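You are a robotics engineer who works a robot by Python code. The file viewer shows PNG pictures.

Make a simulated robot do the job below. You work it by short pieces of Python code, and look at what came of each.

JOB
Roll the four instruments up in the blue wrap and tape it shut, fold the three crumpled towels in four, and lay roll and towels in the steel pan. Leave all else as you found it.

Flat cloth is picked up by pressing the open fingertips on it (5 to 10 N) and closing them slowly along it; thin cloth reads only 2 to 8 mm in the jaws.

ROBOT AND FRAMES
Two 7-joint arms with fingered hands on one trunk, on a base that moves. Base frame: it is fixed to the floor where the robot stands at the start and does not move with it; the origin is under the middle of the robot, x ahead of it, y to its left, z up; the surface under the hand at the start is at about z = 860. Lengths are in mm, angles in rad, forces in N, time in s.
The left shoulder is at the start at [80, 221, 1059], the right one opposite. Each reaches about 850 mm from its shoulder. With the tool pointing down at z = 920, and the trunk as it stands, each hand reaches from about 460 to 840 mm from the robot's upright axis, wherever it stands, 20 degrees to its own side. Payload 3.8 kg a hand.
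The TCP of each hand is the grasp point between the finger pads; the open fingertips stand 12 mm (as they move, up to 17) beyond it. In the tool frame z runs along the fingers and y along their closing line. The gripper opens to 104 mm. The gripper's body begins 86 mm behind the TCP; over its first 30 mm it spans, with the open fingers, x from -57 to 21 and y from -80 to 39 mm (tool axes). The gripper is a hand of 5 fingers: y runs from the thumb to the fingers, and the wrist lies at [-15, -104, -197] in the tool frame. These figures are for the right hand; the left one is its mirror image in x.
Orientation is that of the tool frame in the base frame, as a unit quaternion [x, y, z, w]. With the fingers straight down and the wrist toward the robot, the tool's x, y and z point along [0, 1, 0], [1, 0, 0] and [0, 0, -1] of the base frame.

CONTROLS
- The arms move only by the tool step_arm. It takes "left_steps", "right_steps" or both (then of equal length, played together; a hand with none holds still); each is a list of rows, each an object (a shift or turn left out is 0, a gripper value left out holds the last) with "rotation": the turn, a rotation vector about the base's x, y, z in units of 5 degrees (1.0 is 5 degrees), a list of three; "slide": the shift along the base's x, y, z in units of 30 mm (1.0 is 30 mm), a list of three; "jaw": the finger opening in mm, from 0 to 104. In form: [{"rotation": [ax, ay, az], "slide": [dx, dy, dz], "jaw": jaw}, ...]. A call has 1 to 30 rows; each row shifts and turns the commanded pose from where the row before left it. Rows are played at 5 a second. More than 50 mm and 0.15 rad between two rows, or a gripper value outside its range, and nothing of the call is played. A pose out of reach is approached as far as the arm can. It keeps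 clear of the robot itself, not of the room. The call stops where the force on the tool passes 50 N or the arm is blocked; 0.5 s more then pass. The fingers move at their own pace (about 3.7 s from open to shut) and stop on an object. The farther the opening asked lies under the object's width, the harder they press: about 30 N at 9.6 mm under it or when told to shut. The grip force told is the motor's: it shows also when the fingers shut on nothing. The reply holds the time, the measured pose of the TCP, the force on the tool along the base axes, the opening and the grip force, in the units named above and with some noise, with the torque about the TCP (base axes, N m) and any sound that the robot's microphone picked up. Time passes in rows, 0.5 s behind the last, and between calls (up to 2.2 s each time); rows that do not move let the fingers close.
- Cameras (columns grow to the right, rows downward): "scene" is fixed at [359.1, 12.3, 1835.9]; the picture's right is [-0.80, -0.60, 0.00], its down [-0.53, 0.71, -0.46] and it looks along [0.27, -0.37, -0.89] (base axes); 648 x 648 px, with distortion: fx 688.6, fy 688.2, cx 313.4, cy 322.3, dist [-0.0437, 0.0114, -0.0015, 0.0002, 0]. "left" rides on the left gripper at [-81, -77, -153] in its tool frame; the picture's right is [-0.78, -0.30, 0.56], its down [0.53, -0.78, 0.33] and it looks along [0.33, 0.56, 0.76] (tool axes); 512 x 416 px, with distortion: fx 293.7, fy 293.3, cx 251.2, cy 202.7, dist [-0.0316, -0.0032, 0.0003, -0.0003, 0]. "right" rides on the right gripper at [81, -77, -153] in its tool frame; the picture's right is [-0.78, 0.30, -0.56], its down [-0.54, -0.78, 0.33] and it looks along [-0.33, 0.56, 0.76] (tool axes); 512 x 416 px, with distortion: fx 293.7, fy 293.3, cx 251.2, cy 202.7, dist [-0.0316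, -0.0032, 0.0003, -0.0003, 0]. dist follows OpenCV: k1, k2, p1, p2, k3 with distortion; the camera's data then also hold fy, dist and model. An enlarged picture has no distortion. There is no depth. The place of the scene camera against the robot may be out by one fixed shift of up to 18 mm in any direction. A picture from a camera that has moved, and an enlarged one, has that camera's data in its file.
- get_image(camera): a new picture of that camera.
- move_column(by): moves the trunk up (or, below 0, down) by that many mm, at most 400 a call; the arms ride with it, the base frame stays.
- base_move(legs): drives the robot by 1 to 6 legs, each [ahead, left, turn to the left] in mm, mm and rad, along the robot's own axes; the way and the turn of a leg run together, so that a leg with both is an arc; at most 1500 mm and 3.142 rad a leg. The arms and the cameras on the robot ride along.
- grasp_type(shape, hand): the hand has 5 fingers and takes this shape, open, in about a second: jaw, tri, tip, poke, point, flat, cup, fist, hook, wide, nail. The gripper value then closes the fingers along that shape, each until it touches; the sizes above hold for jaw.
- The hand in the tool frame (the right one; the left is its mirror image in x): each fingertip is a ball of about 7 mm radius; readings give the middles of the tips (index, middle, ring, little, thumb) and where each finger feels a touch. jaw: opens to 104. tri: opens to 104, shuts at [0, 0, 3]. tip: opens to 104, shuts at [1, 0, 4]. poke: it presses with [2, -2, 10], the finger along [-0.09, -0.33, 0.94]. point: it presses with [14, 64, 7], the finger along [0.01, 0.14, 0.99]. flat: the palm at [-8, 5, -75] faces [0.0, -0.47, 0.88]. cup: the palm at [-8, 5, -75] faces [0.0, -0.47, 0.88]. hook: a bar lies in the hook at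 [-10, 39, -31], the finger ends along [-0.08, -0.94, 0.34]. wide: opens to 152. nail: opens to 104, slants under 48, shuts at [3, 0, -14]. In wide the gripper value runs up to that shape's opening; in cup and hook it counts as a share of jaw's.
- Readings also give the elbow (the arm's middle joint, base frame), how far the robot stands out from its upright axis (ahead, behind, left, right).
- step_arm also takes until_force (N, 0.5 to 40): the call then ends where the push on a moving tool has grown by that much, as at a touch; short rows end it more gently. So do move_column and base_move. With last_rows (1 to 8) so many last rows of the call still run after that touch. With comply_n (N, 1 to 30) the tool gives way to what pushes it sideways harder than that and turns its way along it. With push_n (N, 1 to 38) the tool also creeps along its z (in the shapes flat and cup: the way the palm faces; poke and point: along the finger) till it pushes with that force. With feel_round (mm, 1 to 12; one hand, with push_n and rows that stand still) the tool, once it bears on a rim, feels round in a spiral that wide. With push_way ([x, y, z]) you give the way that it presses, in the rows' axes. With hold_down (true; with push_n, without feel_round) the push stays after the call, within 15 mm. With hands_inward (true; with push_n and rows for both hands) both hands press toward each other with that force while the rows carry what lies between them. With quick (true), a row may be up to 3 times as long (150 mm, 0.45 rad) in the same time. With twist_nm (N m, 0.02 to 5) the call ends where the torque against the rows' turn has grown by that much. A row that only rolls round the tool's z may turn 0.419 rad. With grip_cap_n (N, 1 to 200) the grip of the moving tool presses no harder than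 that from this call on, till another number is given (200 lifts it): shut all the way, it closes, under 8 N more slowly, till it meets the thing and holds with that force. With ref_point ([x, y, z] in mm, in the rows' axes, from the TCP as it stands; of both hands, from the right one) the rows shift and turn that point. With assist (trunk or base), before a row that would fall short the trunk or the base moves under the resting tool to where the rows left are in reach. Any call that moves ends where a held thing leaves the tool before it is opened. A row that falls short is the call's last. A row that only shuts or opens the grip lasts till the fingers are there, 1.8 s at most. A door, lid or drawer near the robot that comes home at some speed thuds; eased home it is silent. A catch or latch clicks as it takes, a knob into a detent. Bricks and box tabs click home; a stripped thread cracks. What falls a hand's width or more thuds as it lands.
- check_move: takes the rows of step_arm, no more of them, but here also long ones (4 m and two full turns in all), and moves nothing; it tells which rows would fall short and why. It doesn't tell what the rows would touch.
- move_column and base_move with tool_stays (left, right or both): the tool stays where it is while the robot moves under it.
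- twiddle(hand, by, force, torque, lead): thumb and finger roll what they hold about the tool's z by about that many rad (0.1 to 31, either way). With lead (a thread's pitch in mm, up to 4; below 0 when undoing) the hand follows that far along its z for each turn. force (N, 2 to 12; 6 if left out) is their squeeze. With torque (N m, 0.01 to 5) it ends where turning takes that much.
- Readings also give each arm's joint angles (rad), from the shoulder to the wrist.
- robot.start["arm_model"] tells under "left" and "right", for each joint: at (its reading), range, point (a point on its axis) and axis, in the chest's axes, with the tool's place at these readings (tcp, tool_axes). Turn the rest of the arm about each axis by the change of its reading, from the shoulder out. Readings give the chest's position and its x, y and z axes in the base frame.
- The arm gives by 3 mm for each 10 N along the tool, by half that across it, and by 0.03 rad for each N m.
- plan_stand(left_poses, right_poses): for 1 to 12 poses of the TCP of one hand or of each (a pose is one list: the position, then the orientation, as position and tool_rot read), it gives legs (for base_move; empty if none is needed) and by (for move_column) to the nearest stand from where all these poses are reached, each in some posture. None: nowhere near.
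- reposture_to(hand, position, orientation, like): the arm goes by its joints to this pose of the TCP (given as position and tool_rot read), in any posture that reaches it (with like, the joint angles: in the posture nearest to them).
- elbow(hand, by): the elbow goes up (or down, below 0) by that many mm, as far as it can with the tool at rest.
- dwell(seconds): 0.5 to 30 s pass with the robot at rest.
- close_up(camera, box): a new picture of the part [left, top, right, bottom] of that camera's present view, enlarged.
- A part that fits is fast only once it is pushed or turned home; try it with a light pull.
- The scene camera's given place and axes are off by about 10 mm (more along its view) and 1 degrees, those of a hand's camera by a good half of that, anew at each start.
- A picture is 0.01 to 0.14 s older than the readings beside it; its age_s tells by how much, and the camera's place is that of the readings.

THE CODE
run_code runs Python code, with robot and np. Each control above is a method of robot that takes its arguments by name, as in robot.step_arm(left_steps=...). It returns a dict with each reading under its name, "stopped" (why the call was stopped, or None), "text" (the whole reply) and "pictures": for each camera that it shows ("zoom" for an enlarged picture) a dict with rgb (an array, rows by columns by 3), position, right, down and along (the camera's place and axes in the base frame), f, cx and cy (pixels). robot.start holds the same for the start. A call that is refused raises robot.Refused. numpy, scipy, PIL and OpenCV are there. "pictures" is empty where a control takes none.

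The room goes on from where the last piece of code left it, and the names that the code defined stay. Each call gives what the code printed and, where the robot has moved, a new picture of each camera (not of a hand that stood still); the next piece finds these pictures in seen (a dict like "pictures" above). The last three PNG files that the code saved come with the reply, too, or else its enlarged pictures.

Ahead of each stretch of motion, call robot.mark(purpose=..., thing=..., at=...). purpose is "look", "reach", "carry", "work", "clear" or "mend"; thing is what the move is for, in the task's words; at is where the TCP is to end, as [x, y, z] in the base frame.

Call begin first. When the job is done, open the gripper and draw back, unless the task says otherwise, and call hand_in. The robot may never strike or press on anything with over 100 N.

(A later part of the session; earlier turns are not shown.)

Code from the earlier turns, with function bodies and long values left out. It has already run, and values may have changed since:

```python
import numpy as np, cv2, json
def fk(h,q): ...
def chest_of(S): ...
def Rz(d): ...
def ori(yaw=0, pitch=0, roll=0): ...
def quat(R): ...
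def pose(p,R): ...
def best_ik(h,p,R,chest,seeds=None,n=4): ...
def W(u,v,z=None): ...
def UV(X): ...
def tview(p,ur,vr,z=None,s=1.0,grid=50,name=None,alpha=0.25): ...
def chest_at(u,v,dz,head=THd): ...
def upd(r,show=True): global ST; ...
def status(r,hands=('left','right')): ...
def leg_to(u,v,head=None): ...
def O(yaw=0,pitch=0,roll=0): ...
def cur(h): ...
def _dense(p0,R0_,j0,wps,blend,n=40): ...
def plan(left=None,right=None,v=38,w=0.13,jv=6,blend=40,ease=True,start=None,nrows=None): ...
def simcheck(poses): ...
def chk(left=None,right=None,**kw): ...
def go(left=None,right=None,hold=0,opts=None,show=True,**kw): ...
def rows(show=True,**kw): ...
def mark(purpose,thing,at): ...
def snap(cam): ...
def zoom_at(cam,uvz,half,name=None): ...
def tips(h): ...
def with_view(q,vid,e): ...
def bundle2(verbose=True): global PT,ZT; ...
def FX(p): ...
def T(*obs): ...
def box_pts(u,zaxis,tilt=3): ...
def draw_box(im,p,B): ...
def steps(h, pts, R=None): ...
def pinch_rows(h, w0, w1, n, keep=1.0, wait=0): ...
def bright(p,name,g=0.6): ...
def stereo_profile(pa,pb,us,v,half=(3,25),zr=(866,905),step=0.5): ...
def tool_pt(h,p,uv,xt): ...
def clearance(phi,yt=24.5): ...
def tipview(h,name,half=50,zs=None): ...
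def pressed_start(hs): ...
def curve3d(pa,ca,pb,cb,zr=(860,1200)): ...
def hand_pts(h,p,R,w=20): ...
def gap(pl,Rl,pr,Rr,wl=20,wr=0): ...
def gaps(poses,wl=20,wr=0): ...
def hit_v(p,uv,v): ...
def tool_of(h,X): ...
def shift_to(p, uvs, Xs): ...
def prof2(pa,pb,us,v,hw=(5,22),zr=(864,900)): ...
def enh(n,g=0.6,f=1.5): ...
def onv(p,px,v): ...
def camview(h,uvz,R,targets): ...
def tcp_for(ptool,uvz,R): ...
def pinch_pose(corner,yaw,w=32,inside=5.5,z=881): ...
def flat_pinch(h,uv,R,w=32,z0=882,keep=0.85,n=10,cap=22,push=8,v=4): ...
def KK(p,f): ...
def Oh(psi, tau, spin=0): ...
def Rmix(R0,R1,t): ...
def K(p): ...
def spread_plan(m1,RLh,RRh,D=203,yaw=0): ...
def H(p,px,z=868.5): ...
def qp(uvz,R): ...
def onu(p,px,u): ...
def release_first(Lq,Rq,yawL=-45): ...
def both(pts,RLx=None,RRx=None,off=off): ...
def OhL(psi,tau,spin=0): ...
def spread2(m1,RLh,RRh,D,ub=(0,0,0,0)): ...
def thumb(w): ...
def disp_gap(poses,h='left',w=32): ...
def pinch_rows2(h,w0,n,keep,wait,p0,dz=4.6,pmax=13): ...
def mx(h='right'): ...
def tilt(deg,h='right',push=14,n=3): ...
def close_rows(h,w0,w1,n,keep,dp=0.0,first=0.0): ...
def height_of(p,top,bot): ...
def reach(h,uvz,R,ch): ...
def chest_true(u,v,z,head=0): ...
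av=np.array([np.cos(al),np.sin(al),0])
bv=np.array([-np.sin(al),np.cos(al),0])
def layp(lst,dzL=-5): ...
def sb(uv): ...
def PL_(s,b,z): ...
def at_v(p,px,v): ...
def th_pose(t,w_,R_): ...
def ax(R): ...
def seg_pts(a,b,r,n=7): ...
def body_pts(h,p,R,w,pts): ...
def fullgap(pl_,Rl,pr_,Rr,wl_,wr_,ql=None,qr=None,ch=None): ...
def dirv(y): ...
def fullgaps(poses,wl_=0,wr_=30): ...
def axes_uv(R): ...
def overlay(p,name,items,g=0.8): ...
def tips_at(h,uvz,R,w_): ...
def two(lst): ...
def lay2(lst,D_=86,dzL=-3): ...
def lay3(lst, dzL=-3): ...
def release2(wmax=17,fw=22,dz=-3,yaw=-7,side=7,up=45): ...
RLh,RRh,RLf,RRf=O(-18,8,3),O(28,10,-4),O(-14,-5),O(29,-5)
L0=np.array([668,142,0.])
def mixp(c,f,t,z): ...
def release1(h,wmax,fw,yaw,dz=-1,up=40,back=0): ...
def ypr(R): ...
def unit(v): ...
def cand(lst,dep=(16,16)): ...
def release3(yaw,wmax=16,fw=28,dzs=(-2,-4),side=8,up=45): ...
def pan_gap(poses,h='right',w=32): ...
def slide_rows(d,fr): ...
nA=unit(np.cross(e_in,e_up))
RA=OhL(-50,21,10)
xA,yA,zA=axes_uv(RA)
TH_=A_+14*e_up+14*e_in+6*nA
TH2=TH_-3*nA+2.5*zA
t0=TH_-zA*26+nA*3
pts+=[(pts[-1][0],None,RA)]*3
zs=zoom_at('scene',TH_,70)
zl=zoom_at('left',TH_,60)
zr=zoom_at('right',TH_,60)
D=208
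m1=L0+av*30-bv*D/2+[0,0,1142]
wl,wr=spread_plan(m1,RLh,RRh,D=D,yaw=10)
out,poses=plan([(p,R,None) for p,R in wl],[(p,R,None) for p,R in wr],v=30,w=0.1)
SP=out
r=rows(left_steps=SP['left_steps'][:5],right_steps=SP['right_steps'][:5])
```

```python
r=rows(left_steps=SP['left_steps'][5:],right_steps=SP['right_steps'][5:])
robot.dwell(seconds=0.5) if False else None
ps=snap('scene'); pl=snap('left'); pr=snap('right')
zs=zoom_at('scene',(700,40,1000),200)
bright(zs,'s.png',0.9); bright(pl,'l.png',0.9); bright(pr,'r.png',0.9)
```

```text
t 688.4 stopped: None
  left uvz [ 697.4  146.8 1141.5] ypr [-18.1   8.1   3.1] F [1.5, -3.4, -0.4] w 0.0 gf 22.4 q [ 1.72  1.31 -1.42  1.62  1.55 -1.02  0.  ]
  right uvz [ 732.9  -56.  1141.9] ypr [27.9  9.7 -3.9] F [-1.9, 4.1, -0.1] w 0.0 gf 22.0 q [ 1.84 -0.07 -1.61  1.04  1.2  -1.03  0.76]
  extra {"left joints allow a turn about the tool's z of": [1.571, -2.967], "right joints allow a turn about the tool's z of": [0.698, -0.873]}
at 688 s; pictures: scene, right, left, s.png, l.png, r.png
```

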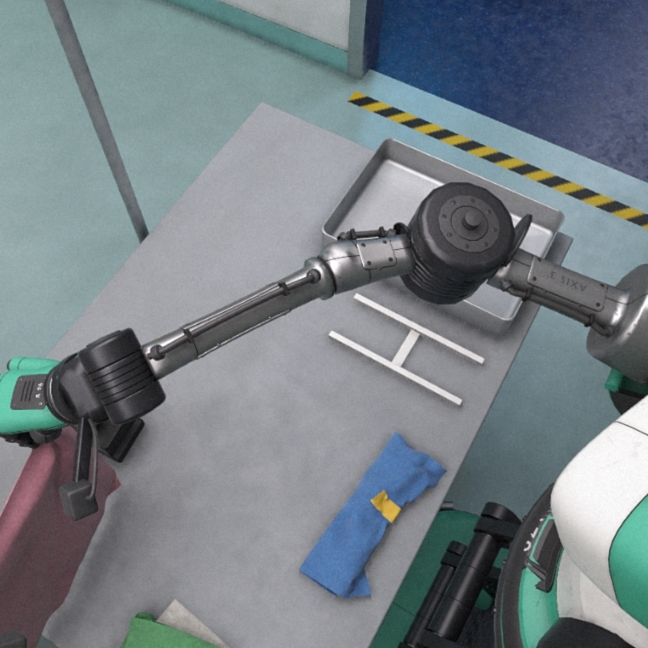

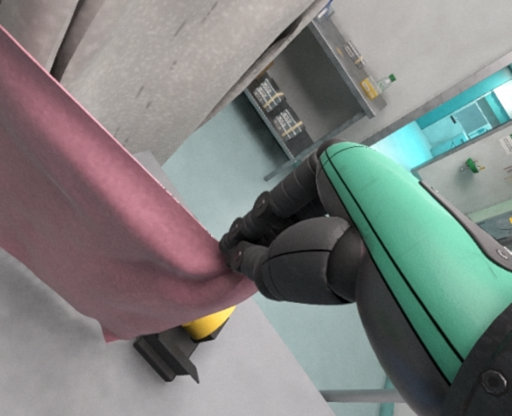

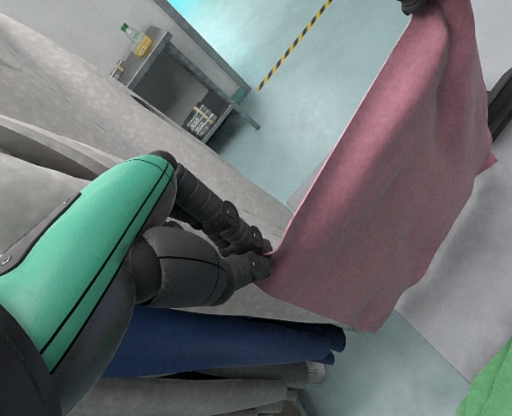

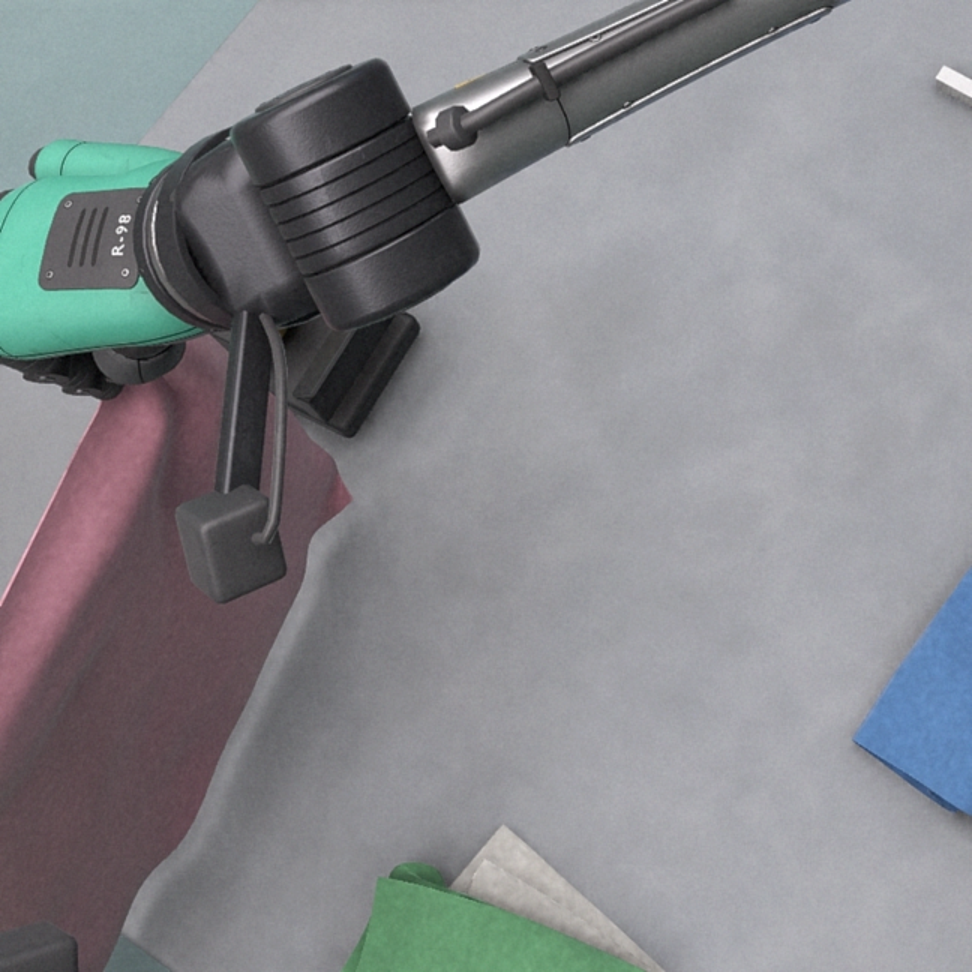

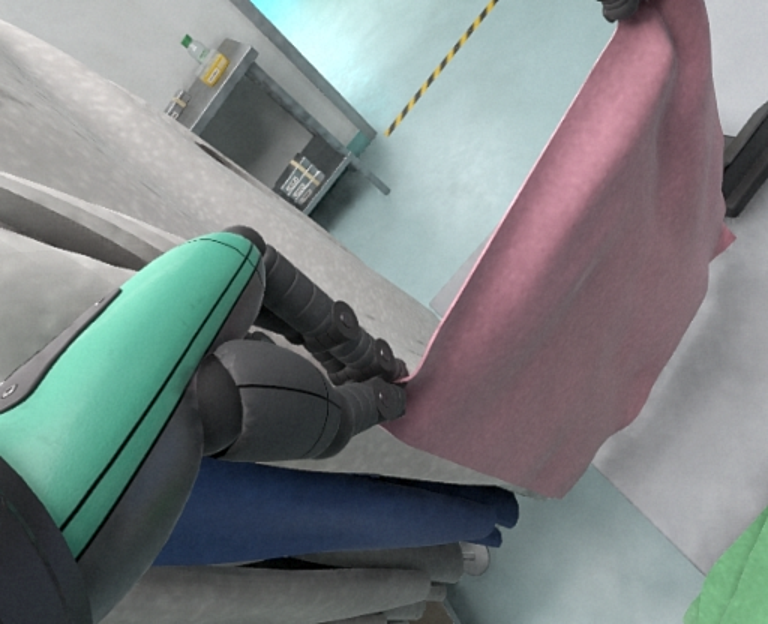

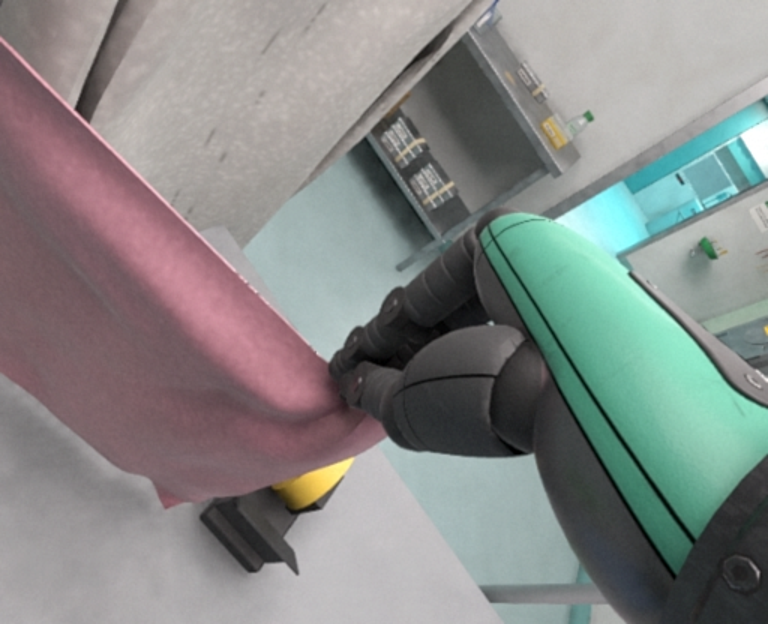

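```python
print(T((zs,K((352,498))),(pl,K((735,238))),(pr,K((165,507)))))
for z in [885,895,905,915]: print(z,H(pl,K((563,497)),z))
print(curve3d(pl,[K(p) for p in [(600,445),(637,418),(660,372),(705,295),(708,262)]],zs,[K(p) for p in [(105,970),(143,880),(197,828),(240,720),(297,600),(312,535),(352,498)]]))
print('green',H(zs,K((378,878)),890),H(zs,K((403,865)),885),H(zs,K((355,965)),890),H(zs,K((640,970)),890))
print('white',H(zs,K((503,826)),872))
print('disp',H(zs,K((348,436)),866),H(zs,K((418,325)),866))
```

```text
(array([730.1, -79.9, 890.7]), array([5. , 7. , 3.7]))
885 [692.9 167.6]
895 [690.  165.6]
905 [687.1 163.6]
915 [684.2 161.7]
[[709.5 117.7 860.    5.6]
 [704.3  79.6 860.    3.7]
 [717.3  37.4 860.    5.2]
 [735.2 -37.9 860.    3.1]
 [746.4 -58.9 875.5  11.7]]
green [605.8  48.3] [600.6  38.3] [592.2  82. ] [481.7  17.5]
white [574.    1.2]
disp [ 757.4 -109. ] [ 763.6 -176. ]
at 688 s; pictures: none, as the robot has not moved
```

```python
D=201
A,B=layp([(27,1116,0),(8,1088,0),(-35,1070,0),(-108,1062,0)],dzL=-2)
out,poses=plan(A,B,v=20,w=0.1,blend=25)
print(robot.check_move(**out)['text'][:120]); print(fullgaps(poses,0,0)[0]); print(disp_gap(poses,'right',0))
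mark('work','pink towel',A[-1][0])
r=go(A,B,v=20,w=0.1,blend=25)
ps=snap('scene'); pl=snap('left'); pr=snap('right')
zs=zoom_at('scene',(640,20,900),170)
bright(zs,'s.png',0.9); bright(pl,'l.png',0.9); bright(pr,'r.png',0.9)
```

```text
every row is in reach
left fingertips at the last pose, as now bent (base frame): [[551.0, 163.0, 1056.0], [549.0, 180.0
[61, 60, 57, 57, 57, 57, 57, 57, 57, 57, 57]
[169, 160, 141, 125, 115, 111, 114, 122, 133, 146, 153]
t 692.7 stopped: None
  left uvz [ 561.3  122.8 1060.6] ypr [-18.1   7.9   3.4] F [0.5, -0.9, -0.7] w 0.0 gf 21.5 q [ 1.55  1.77 -1.47  2.22  1.4  -0.81  0.19]
  right uvz [ 596.6  -77.5 1061.8] ypr [27.9  9.9 -3.9] F [-0.9, 1.2, -0.5] w 0.0 gf 21.8 q [ 1.74  0.17 -1.65  1.76  0.86 -1.23  1.26]
  extra {"left joints allow a turn about the tool's z of": [3.316, -2.443], "right joints allow a turn about the tool's z of": [1.571, -2.269]}
at 693 s; pictures: scene, right, left, s.png, l.png, r.png
```

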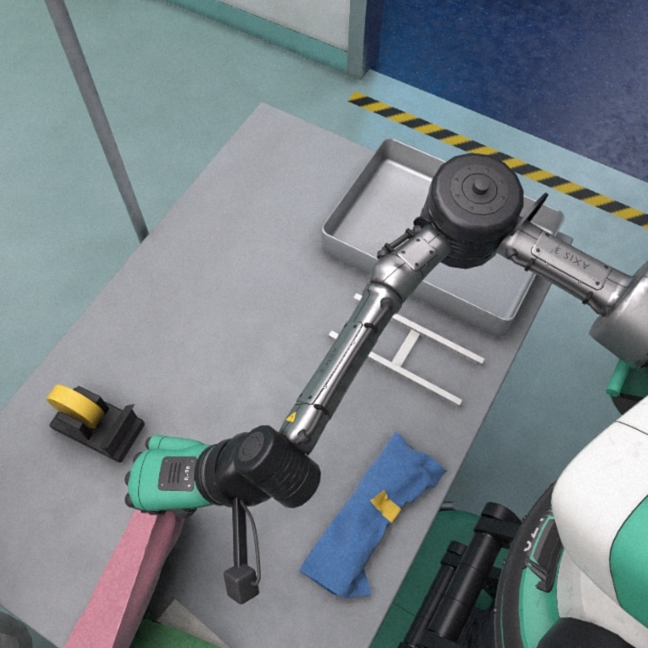

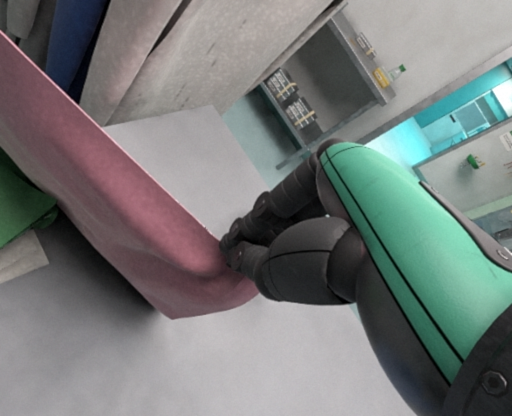

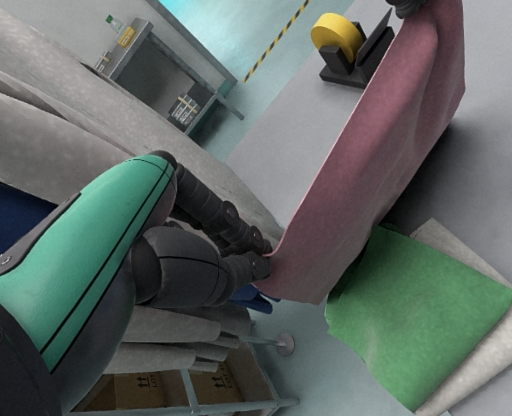

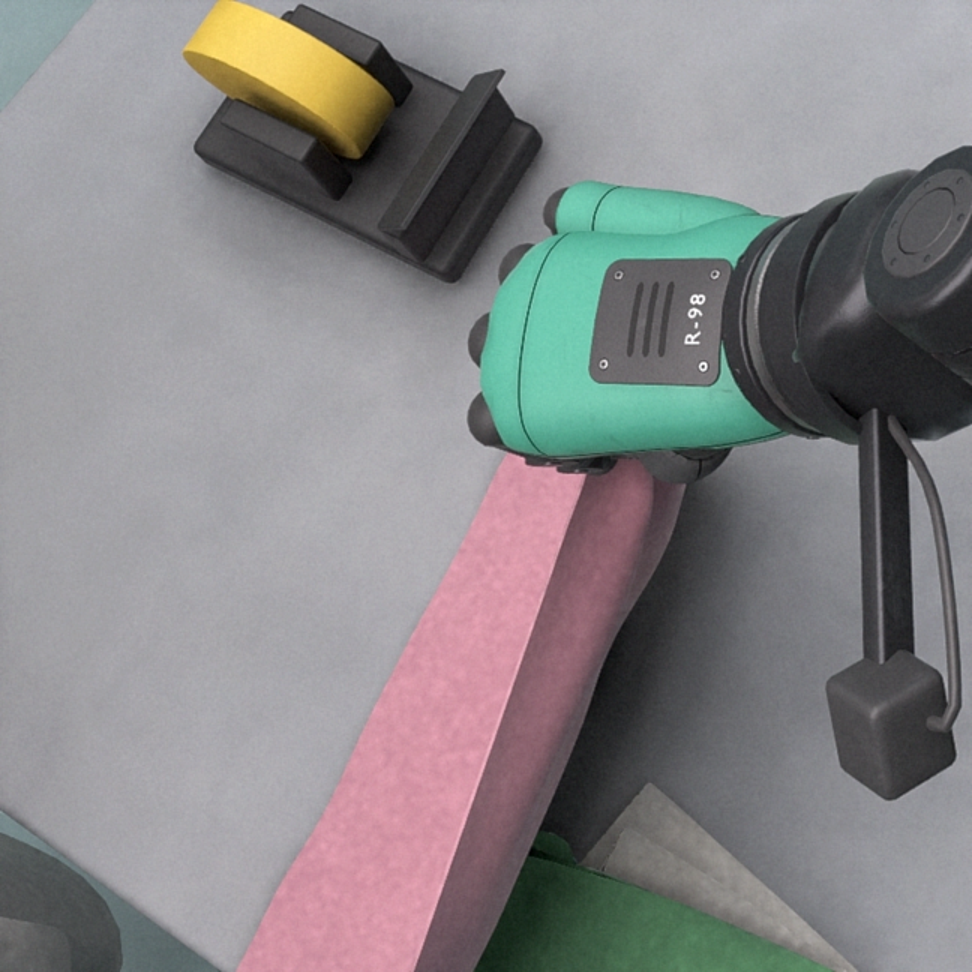

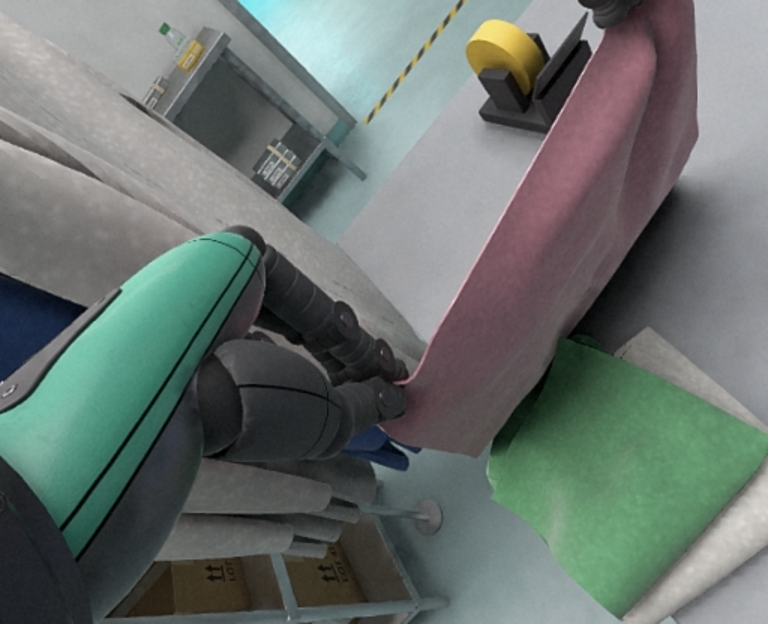

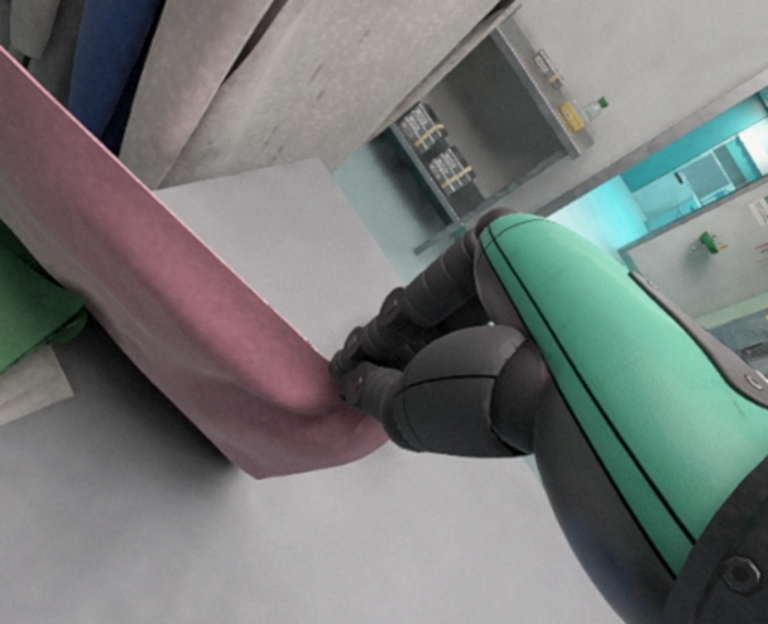

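```python
def SB(x): 
    x=np.array(x[:2],float)-L0[:2]; return (round(float(x@av[:2]),1),round(float(x@bv[:2]),1))
for p in [(508,455),(470,525),(420,620),(350,745),(290,875),(237,968)]:
    x=H(zs,K(p),868); print(x,SB(x))
print('edge of table',H(zs,K((230,965)),866.5),H(zs,K((0,810)),866.5))
print(T((pl,K((697,147))),(pr,K((258,478)))))
```

```text
[693.2 -66.3] (-11.4, -209.5)
[689.2 -37.7] (-10.3, -180.7)
[683.4  -0.3] (-9.5, -142.8)
[677.5  47.8] (-7.0, -94.4)
[667.6  93.2] (-8.9, -48.0)
[663.8 126.3] (-6.9, -14.7)
edge of table [667.  127.1] [773.3 131.6]
(array([ 622.7, -111.1,  903.4]), array([2.4, 2.4]))
at 693 s; pictures: none, as the robot has not moved
```

```python
def layq(lst):
    A=[(L0+av*s+[0,0,z_+dz],Rmix(RLh,RLf,t),None) for s,z_,t,dz in lst]; B=[(L0-bv*D+av*s+[0,0,z_],Rmix(RRh,RRf,t),None) for s,z_,t,dz in lst]; return A,B
A,B=layq([(-122,1060,0,0),(-146,1038,0,6),(-160,1008,0,12),(-150,988,0.1,16),(-118,974,0.4,16),(-85,950,0.75,14)])
out,poses=plan(A,B,v=16,w=0.1,blend=20)
print(robot.check_move(**out)['text'][:120]); print(fullgaps(poses,0,0)[0]); print(disp_gap(poses,'right',0))
mark('work','pink towel',A[-1][0])
r=go(A,B,v=16,w=0.1,blend=20)
ps=snap('scene'); pl=snap('left'); pr=snap('right')
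zs=zoom_at('scene',(620,20,900),170)
bright(zs,'s.png',0.9); bright(pl,'l.png',0.9); bright(pr,'r.png',0.9)
```

```text
every row is in reach
left fingertips at the last pose, as now bent (base frame): [[573.0, 170.0, 959.0], [571.0, 187.0,
[58, 57, 57, 57, 57, 58, 57, 56, 54, 51, 49, 46, 45]
[153, 159, 166, 170, 173, 171, 162, 146, 129, 111, 95, 79, 71]
t 696.5 stopped: None
  left uvz [584.6 127.6 963.8] ypr [-14.9  -1.5   0.4] F [0.1, -0.9, -0.2] w 0.0 gf 22.7 q [ 1.47  1.56 -1.62  2.01  1.31 -0.78  0.28]
  right uvz [619.8 -70.7 950.8] ypr [28.7 -0.8 -1.1] F [-0.8, 1.2, 0.2] w 0.0 gf 21.9 q [ 1.56  0.07 -1.74  1.46  0.95 -1.06  1.1 ]
  extra {"left joints allow a turn about the tool's z of": [3.142, -2.618], "right joints allow a turn about the tool's z of": [1.222, -1.571]}
at 697 s; pictures: scene, right, left, s.png, l.png, r.png
```

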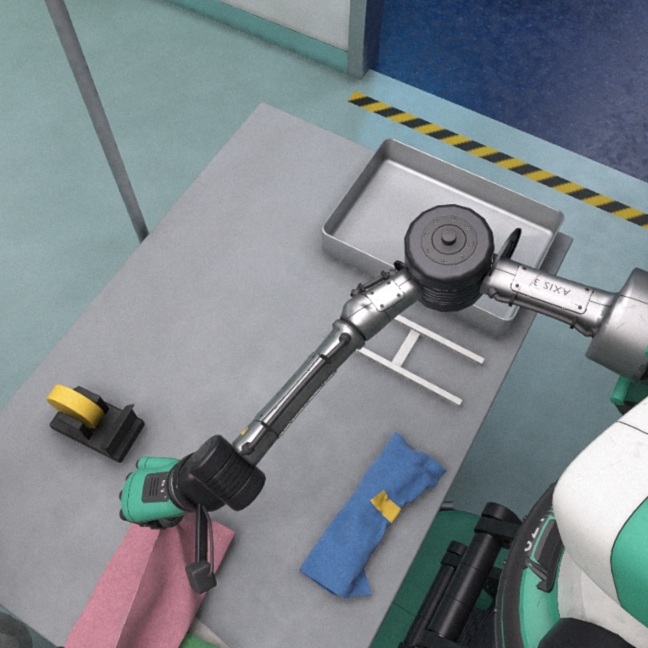

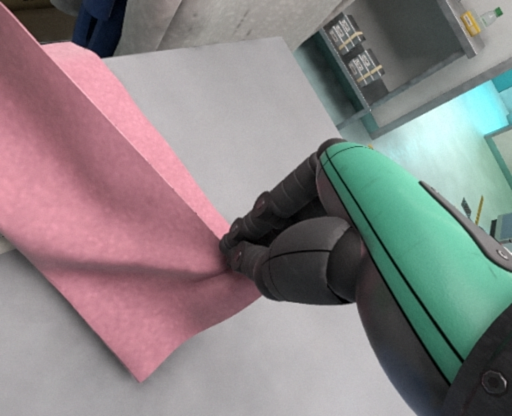

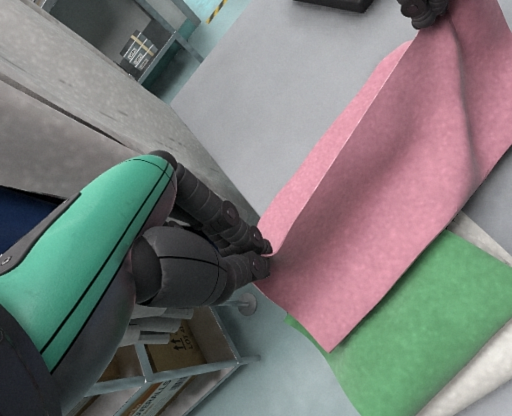

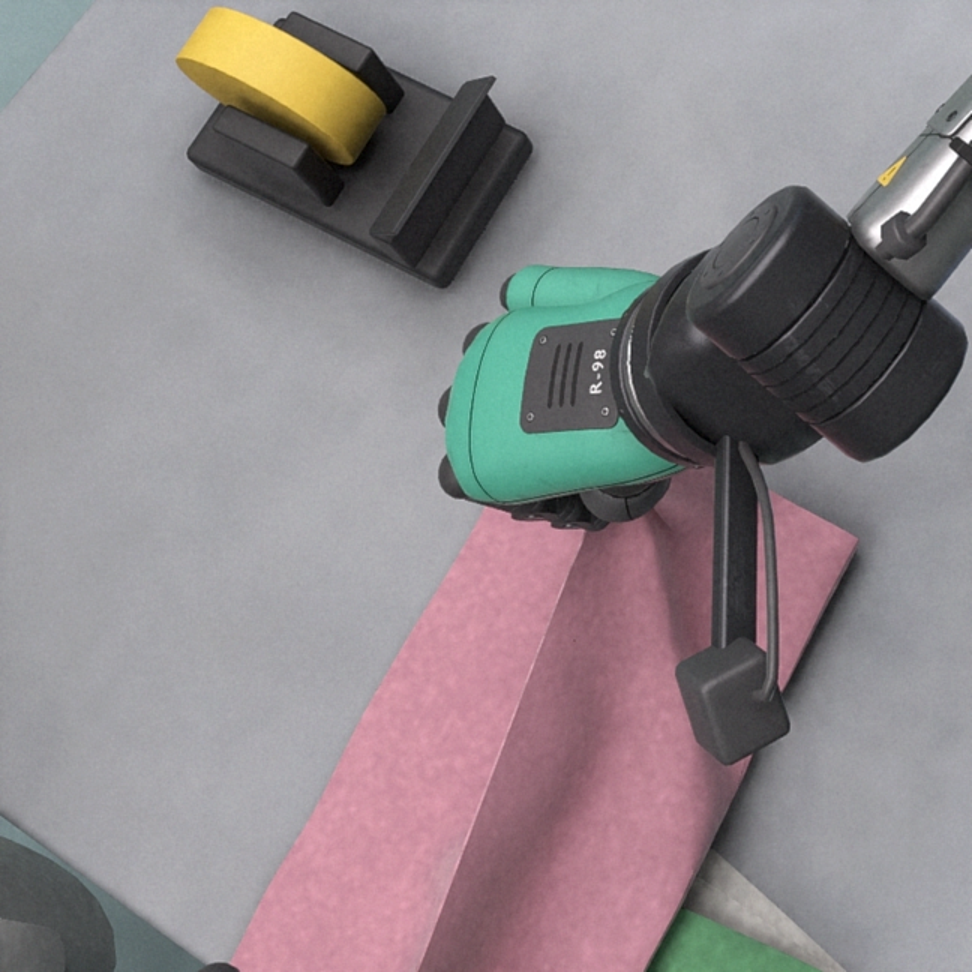

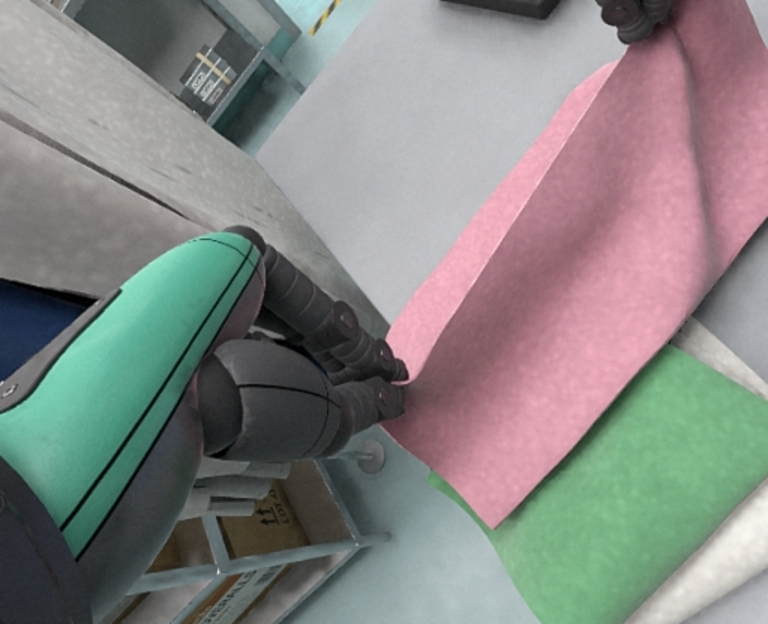

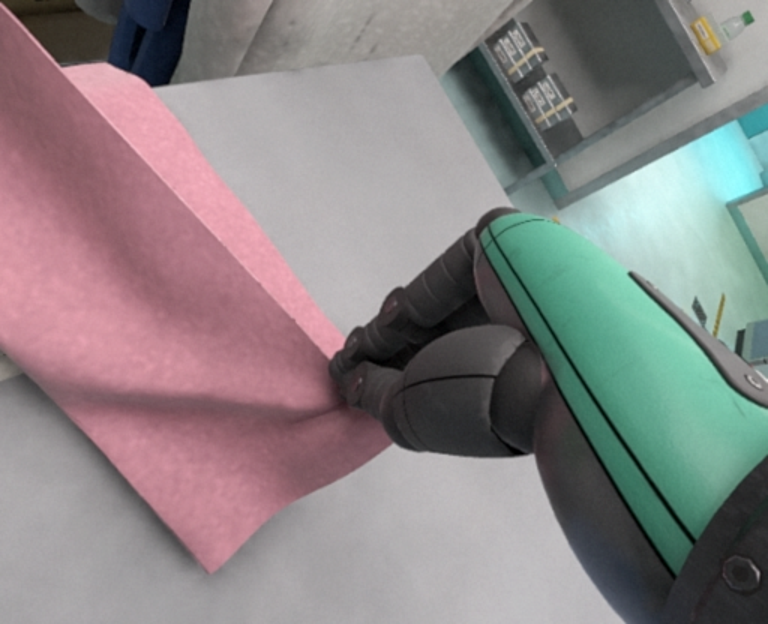

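```python
for p in [(484,510),(420,620),(350,745),(290,860),(232,962)]:
    x=H(zs,K(p),868); print('scene',x,SB(x))
for p in [(613,62),(578,88),(500,192),(440,262),(388,332)]:
    x=H(pl,K(p),866); print('left',x,SB(x))
for p in [(340,335),(260,225),(200,150),(148,85),(108,63)]:
    x=H(pr,K(p),866); print('right',x,SB(x))
x=T((zs,K((857,540))),(pr,K((211,573)))); print('fold R',x,SB(x[0]))
for z in [890,900,910]: x=H(pl,K((493,528)),z); print('fold L',z,x,SB(x))
zl=zoom_at('left',UV(cur('left')[0]),45); zr=zoom_at('right',UV(cur('right')[0]),45)
overlay(zl,'l.png',[(tips_at('left',UV(cur('left')[0]),cur('left')[1],0),(0,255,0))]); overlay(zr,'r.png',[(tips_at('right',UV(cur('right')[0]),cur('right')[1],0),(0,255,0))])
zl2=zoom_at('left',UV(cur('right')[0]),70); bright(zl2,'s.png',0.8)
print(SB(UV(cur('left')[0])),SB(UV(cur('right')[0])))
```

```text
scene [685.9 -47.8] (-15.3, -190.0)
scene [681.3  -2.8] (-12.0, -144.9)
scene [675.3  45.7] (-9.5, -96.1)
scene [668.6  87.7] (-8.8, -53.6)
scene [664.4 124.4] (-6.6, -16.7)
left [685.7 -96.1] (-23.9, -237.6)
left [692.3 -71.9] (-13.2, -214.9)
left [680.7  12.5] (-10.0, -129.7)
left [677.2  74.7] (-2.6, -67.9)
left [668.3 136.1] (-0.7, -5.9)
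right [682.  -56.2] (-20.6, -197.6)
right [673.4  29. ] (-14.3, -112.2)
right [664.4  85.4] (-13.4, -55.1)
right [656.8 132.6] (-12.7, -7.3)
right [641.7 149.4] (-24.6, 11.9)
fold R (array([ 550.9, -111.4,  880.7]), array([2.1, 2.1])) (-159.3, -229.2)
fold L 890 [525.9 147.9] (-138.9, 30.5)
fold L 900 [524.5 144.3] (-140.9, 27.2)
fold L 910 [523.1 140.7] (-142.9, 23.9)
(-84.6, 0.3) (-84.4, -201.1)
at 697 s; pictures: l.png, r.png, s.png
```

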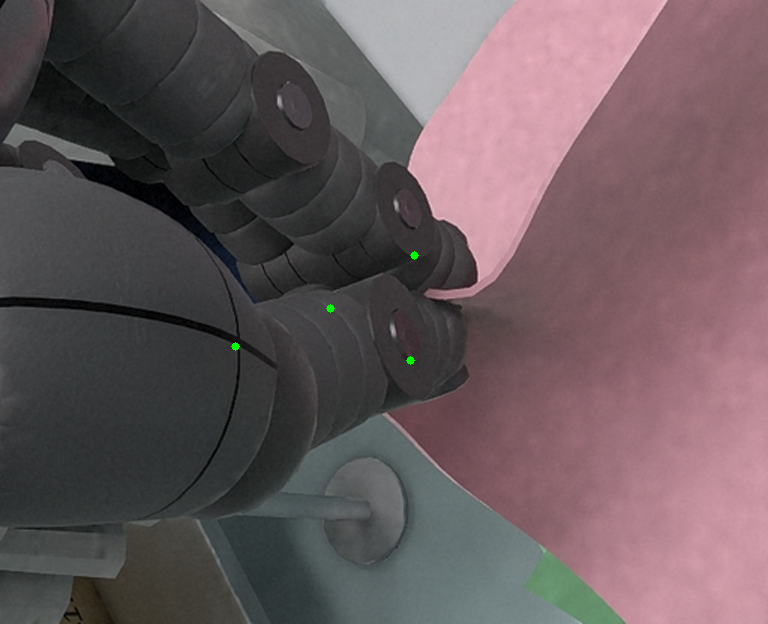

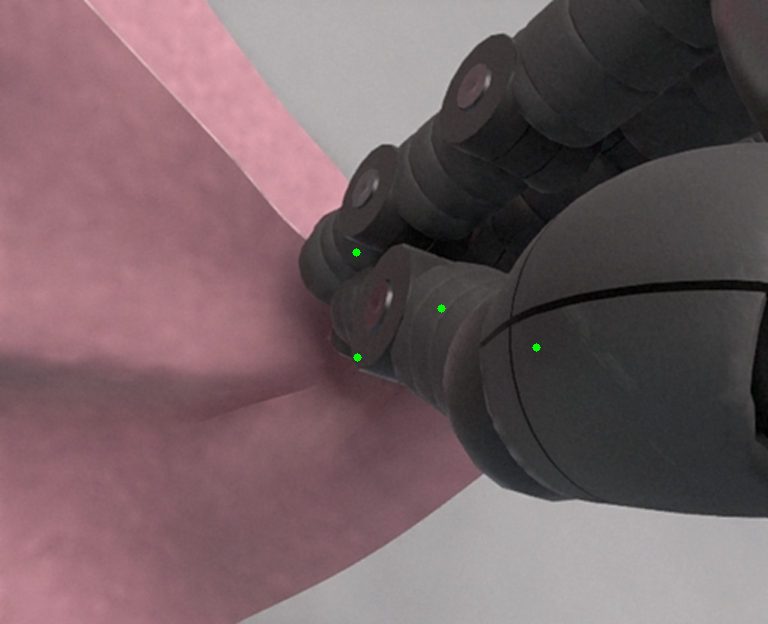

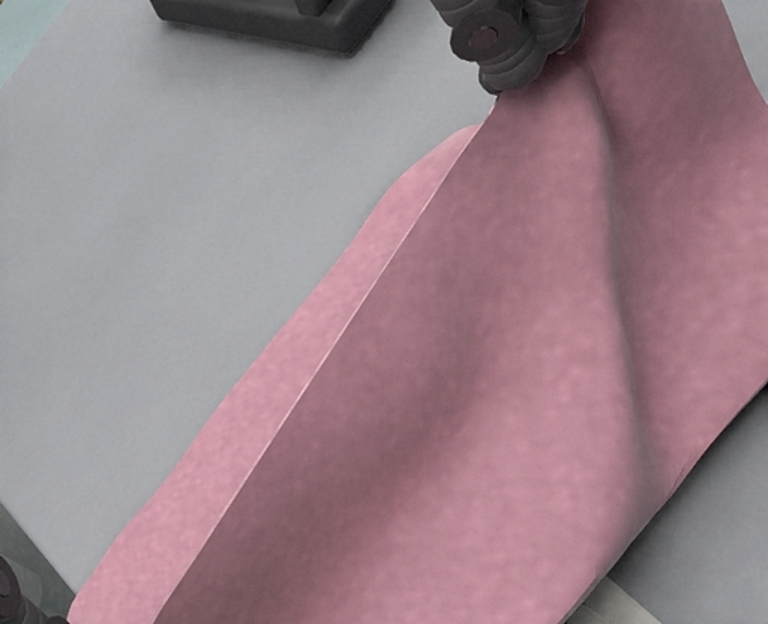

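```python
z1=zoom_at('left',(690,-90,868),40); bright(z1,'l.png',0.8)
z2=zoom_at('right',(655,145,866),50); bright(z2,'r.png',0.8)
z3=zoom_at('scene',(680,-90,868),70); bright(z3,'s.png',0.8)
```

```text
at 697 s; pictures: l.png, r.png, s.png
```

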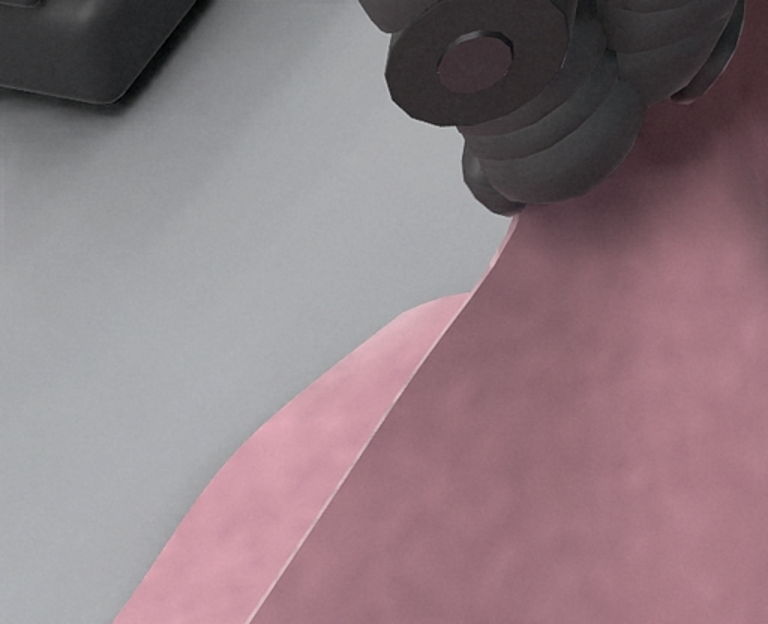

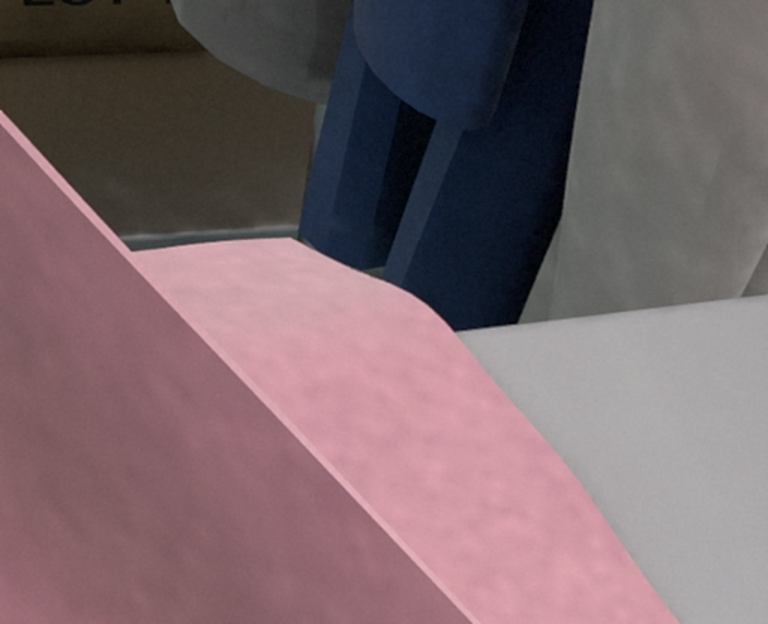

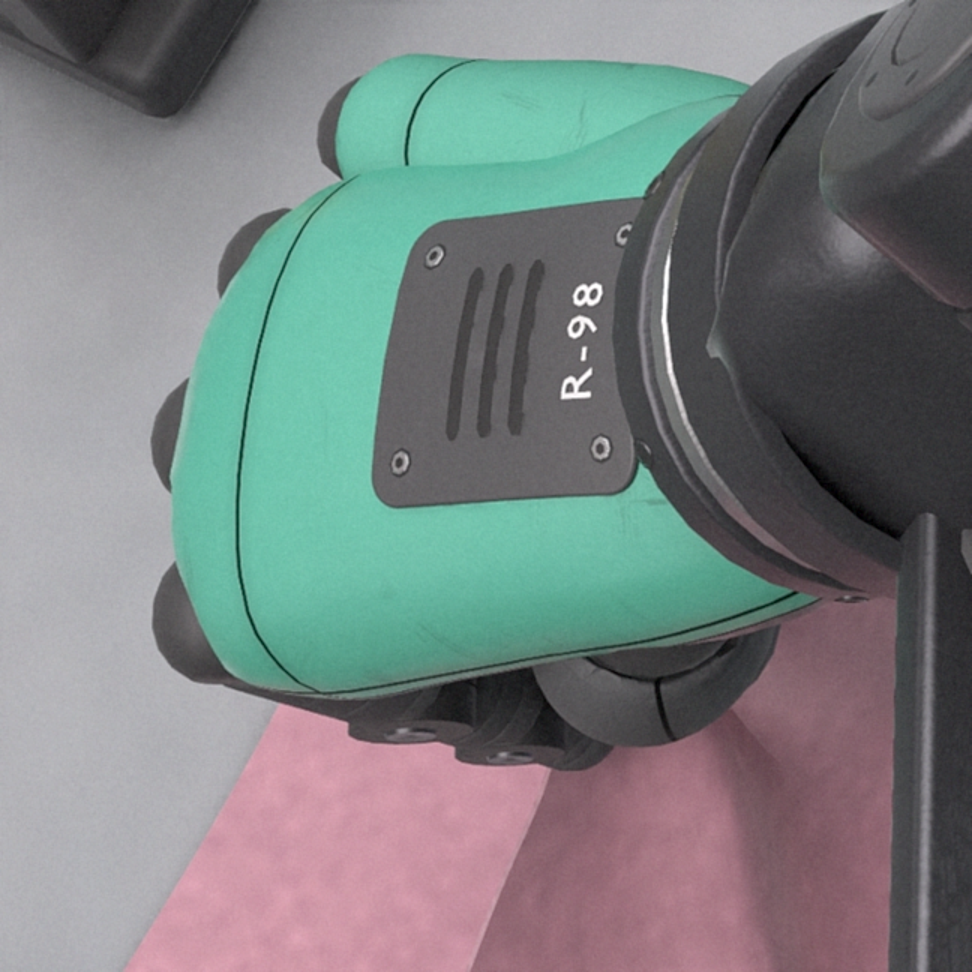

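```python
def PP(s,b,z): return L0+av*s+bv*b+np.array([0,0,z])
A=[(PP(-55,1,936),Rmix(RLh,RLf,0.95),None),(PP(-32,2,906),RLf,None),(PP(-22,2,885),RLf,None)]
B=[(PP(-58,-200,926),Rmix(RRh,RRf,0.95),None),(PP(-36,-200,899),RRf,None),(PP(-26,-200,882),RRf,None)]
out,poses=plan(A,B,v=14,w=0.1,blend=15)
print(robot.check_move(**out)['text'][:120]); print(fullgaps(poses,0,0)[0]); print(disp_gap(poses,'right',0))
mark('work','pink towel',A[-1][0])
r=go(A,B,v=14,w=0.1,blend=15)
ps=snap('scene'); pl=snap('left'); pr=snap('right')
zs=zoom_at('scene',(620,20,900),170)
bright(zs,'s.png',0.9); bright(pl,'l.png',0.9); bright(pr,'r.png',0.9)
```

```text
every row is in reach
left fingertips at the last pose, as now bent (base frame): [[633.0, 188.0, 880.0], [631.0, 204.0,
[47, 46, 44, 43, 41, 41, 41, 41, 41, 41]
[71, 66, 57, 48, 40, 33, 27, 21, 17, 15]
t 698.8 stopped: None
  left uvz [645.3 139.9 885.5] ypr [-14.2  -5.    0. ] F [0.6, -1.6, -0.4] w 0.0 gf 21.9 q [ 1.37  1.28 -1.66  1.63  1.36 -0.68  0.19]
  right uvz [677.1 -59.9 882.1] ypr [29.3 -5.2 -0.4] F [-0.9, 2.1, 1.1] w 0.0 gf 21.8 q [ 1.36 -0.12 -1.64  0.94  1.   -0.94  0.73]
  extra {"left joints allow a turn about the tool's z of": [1.571, -2.967], "right joints allow a turn about the tool's z of": [0.698, -0.698]}
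at 699 s; pictures: scene, right, left, s.png, l.png, r.png
```

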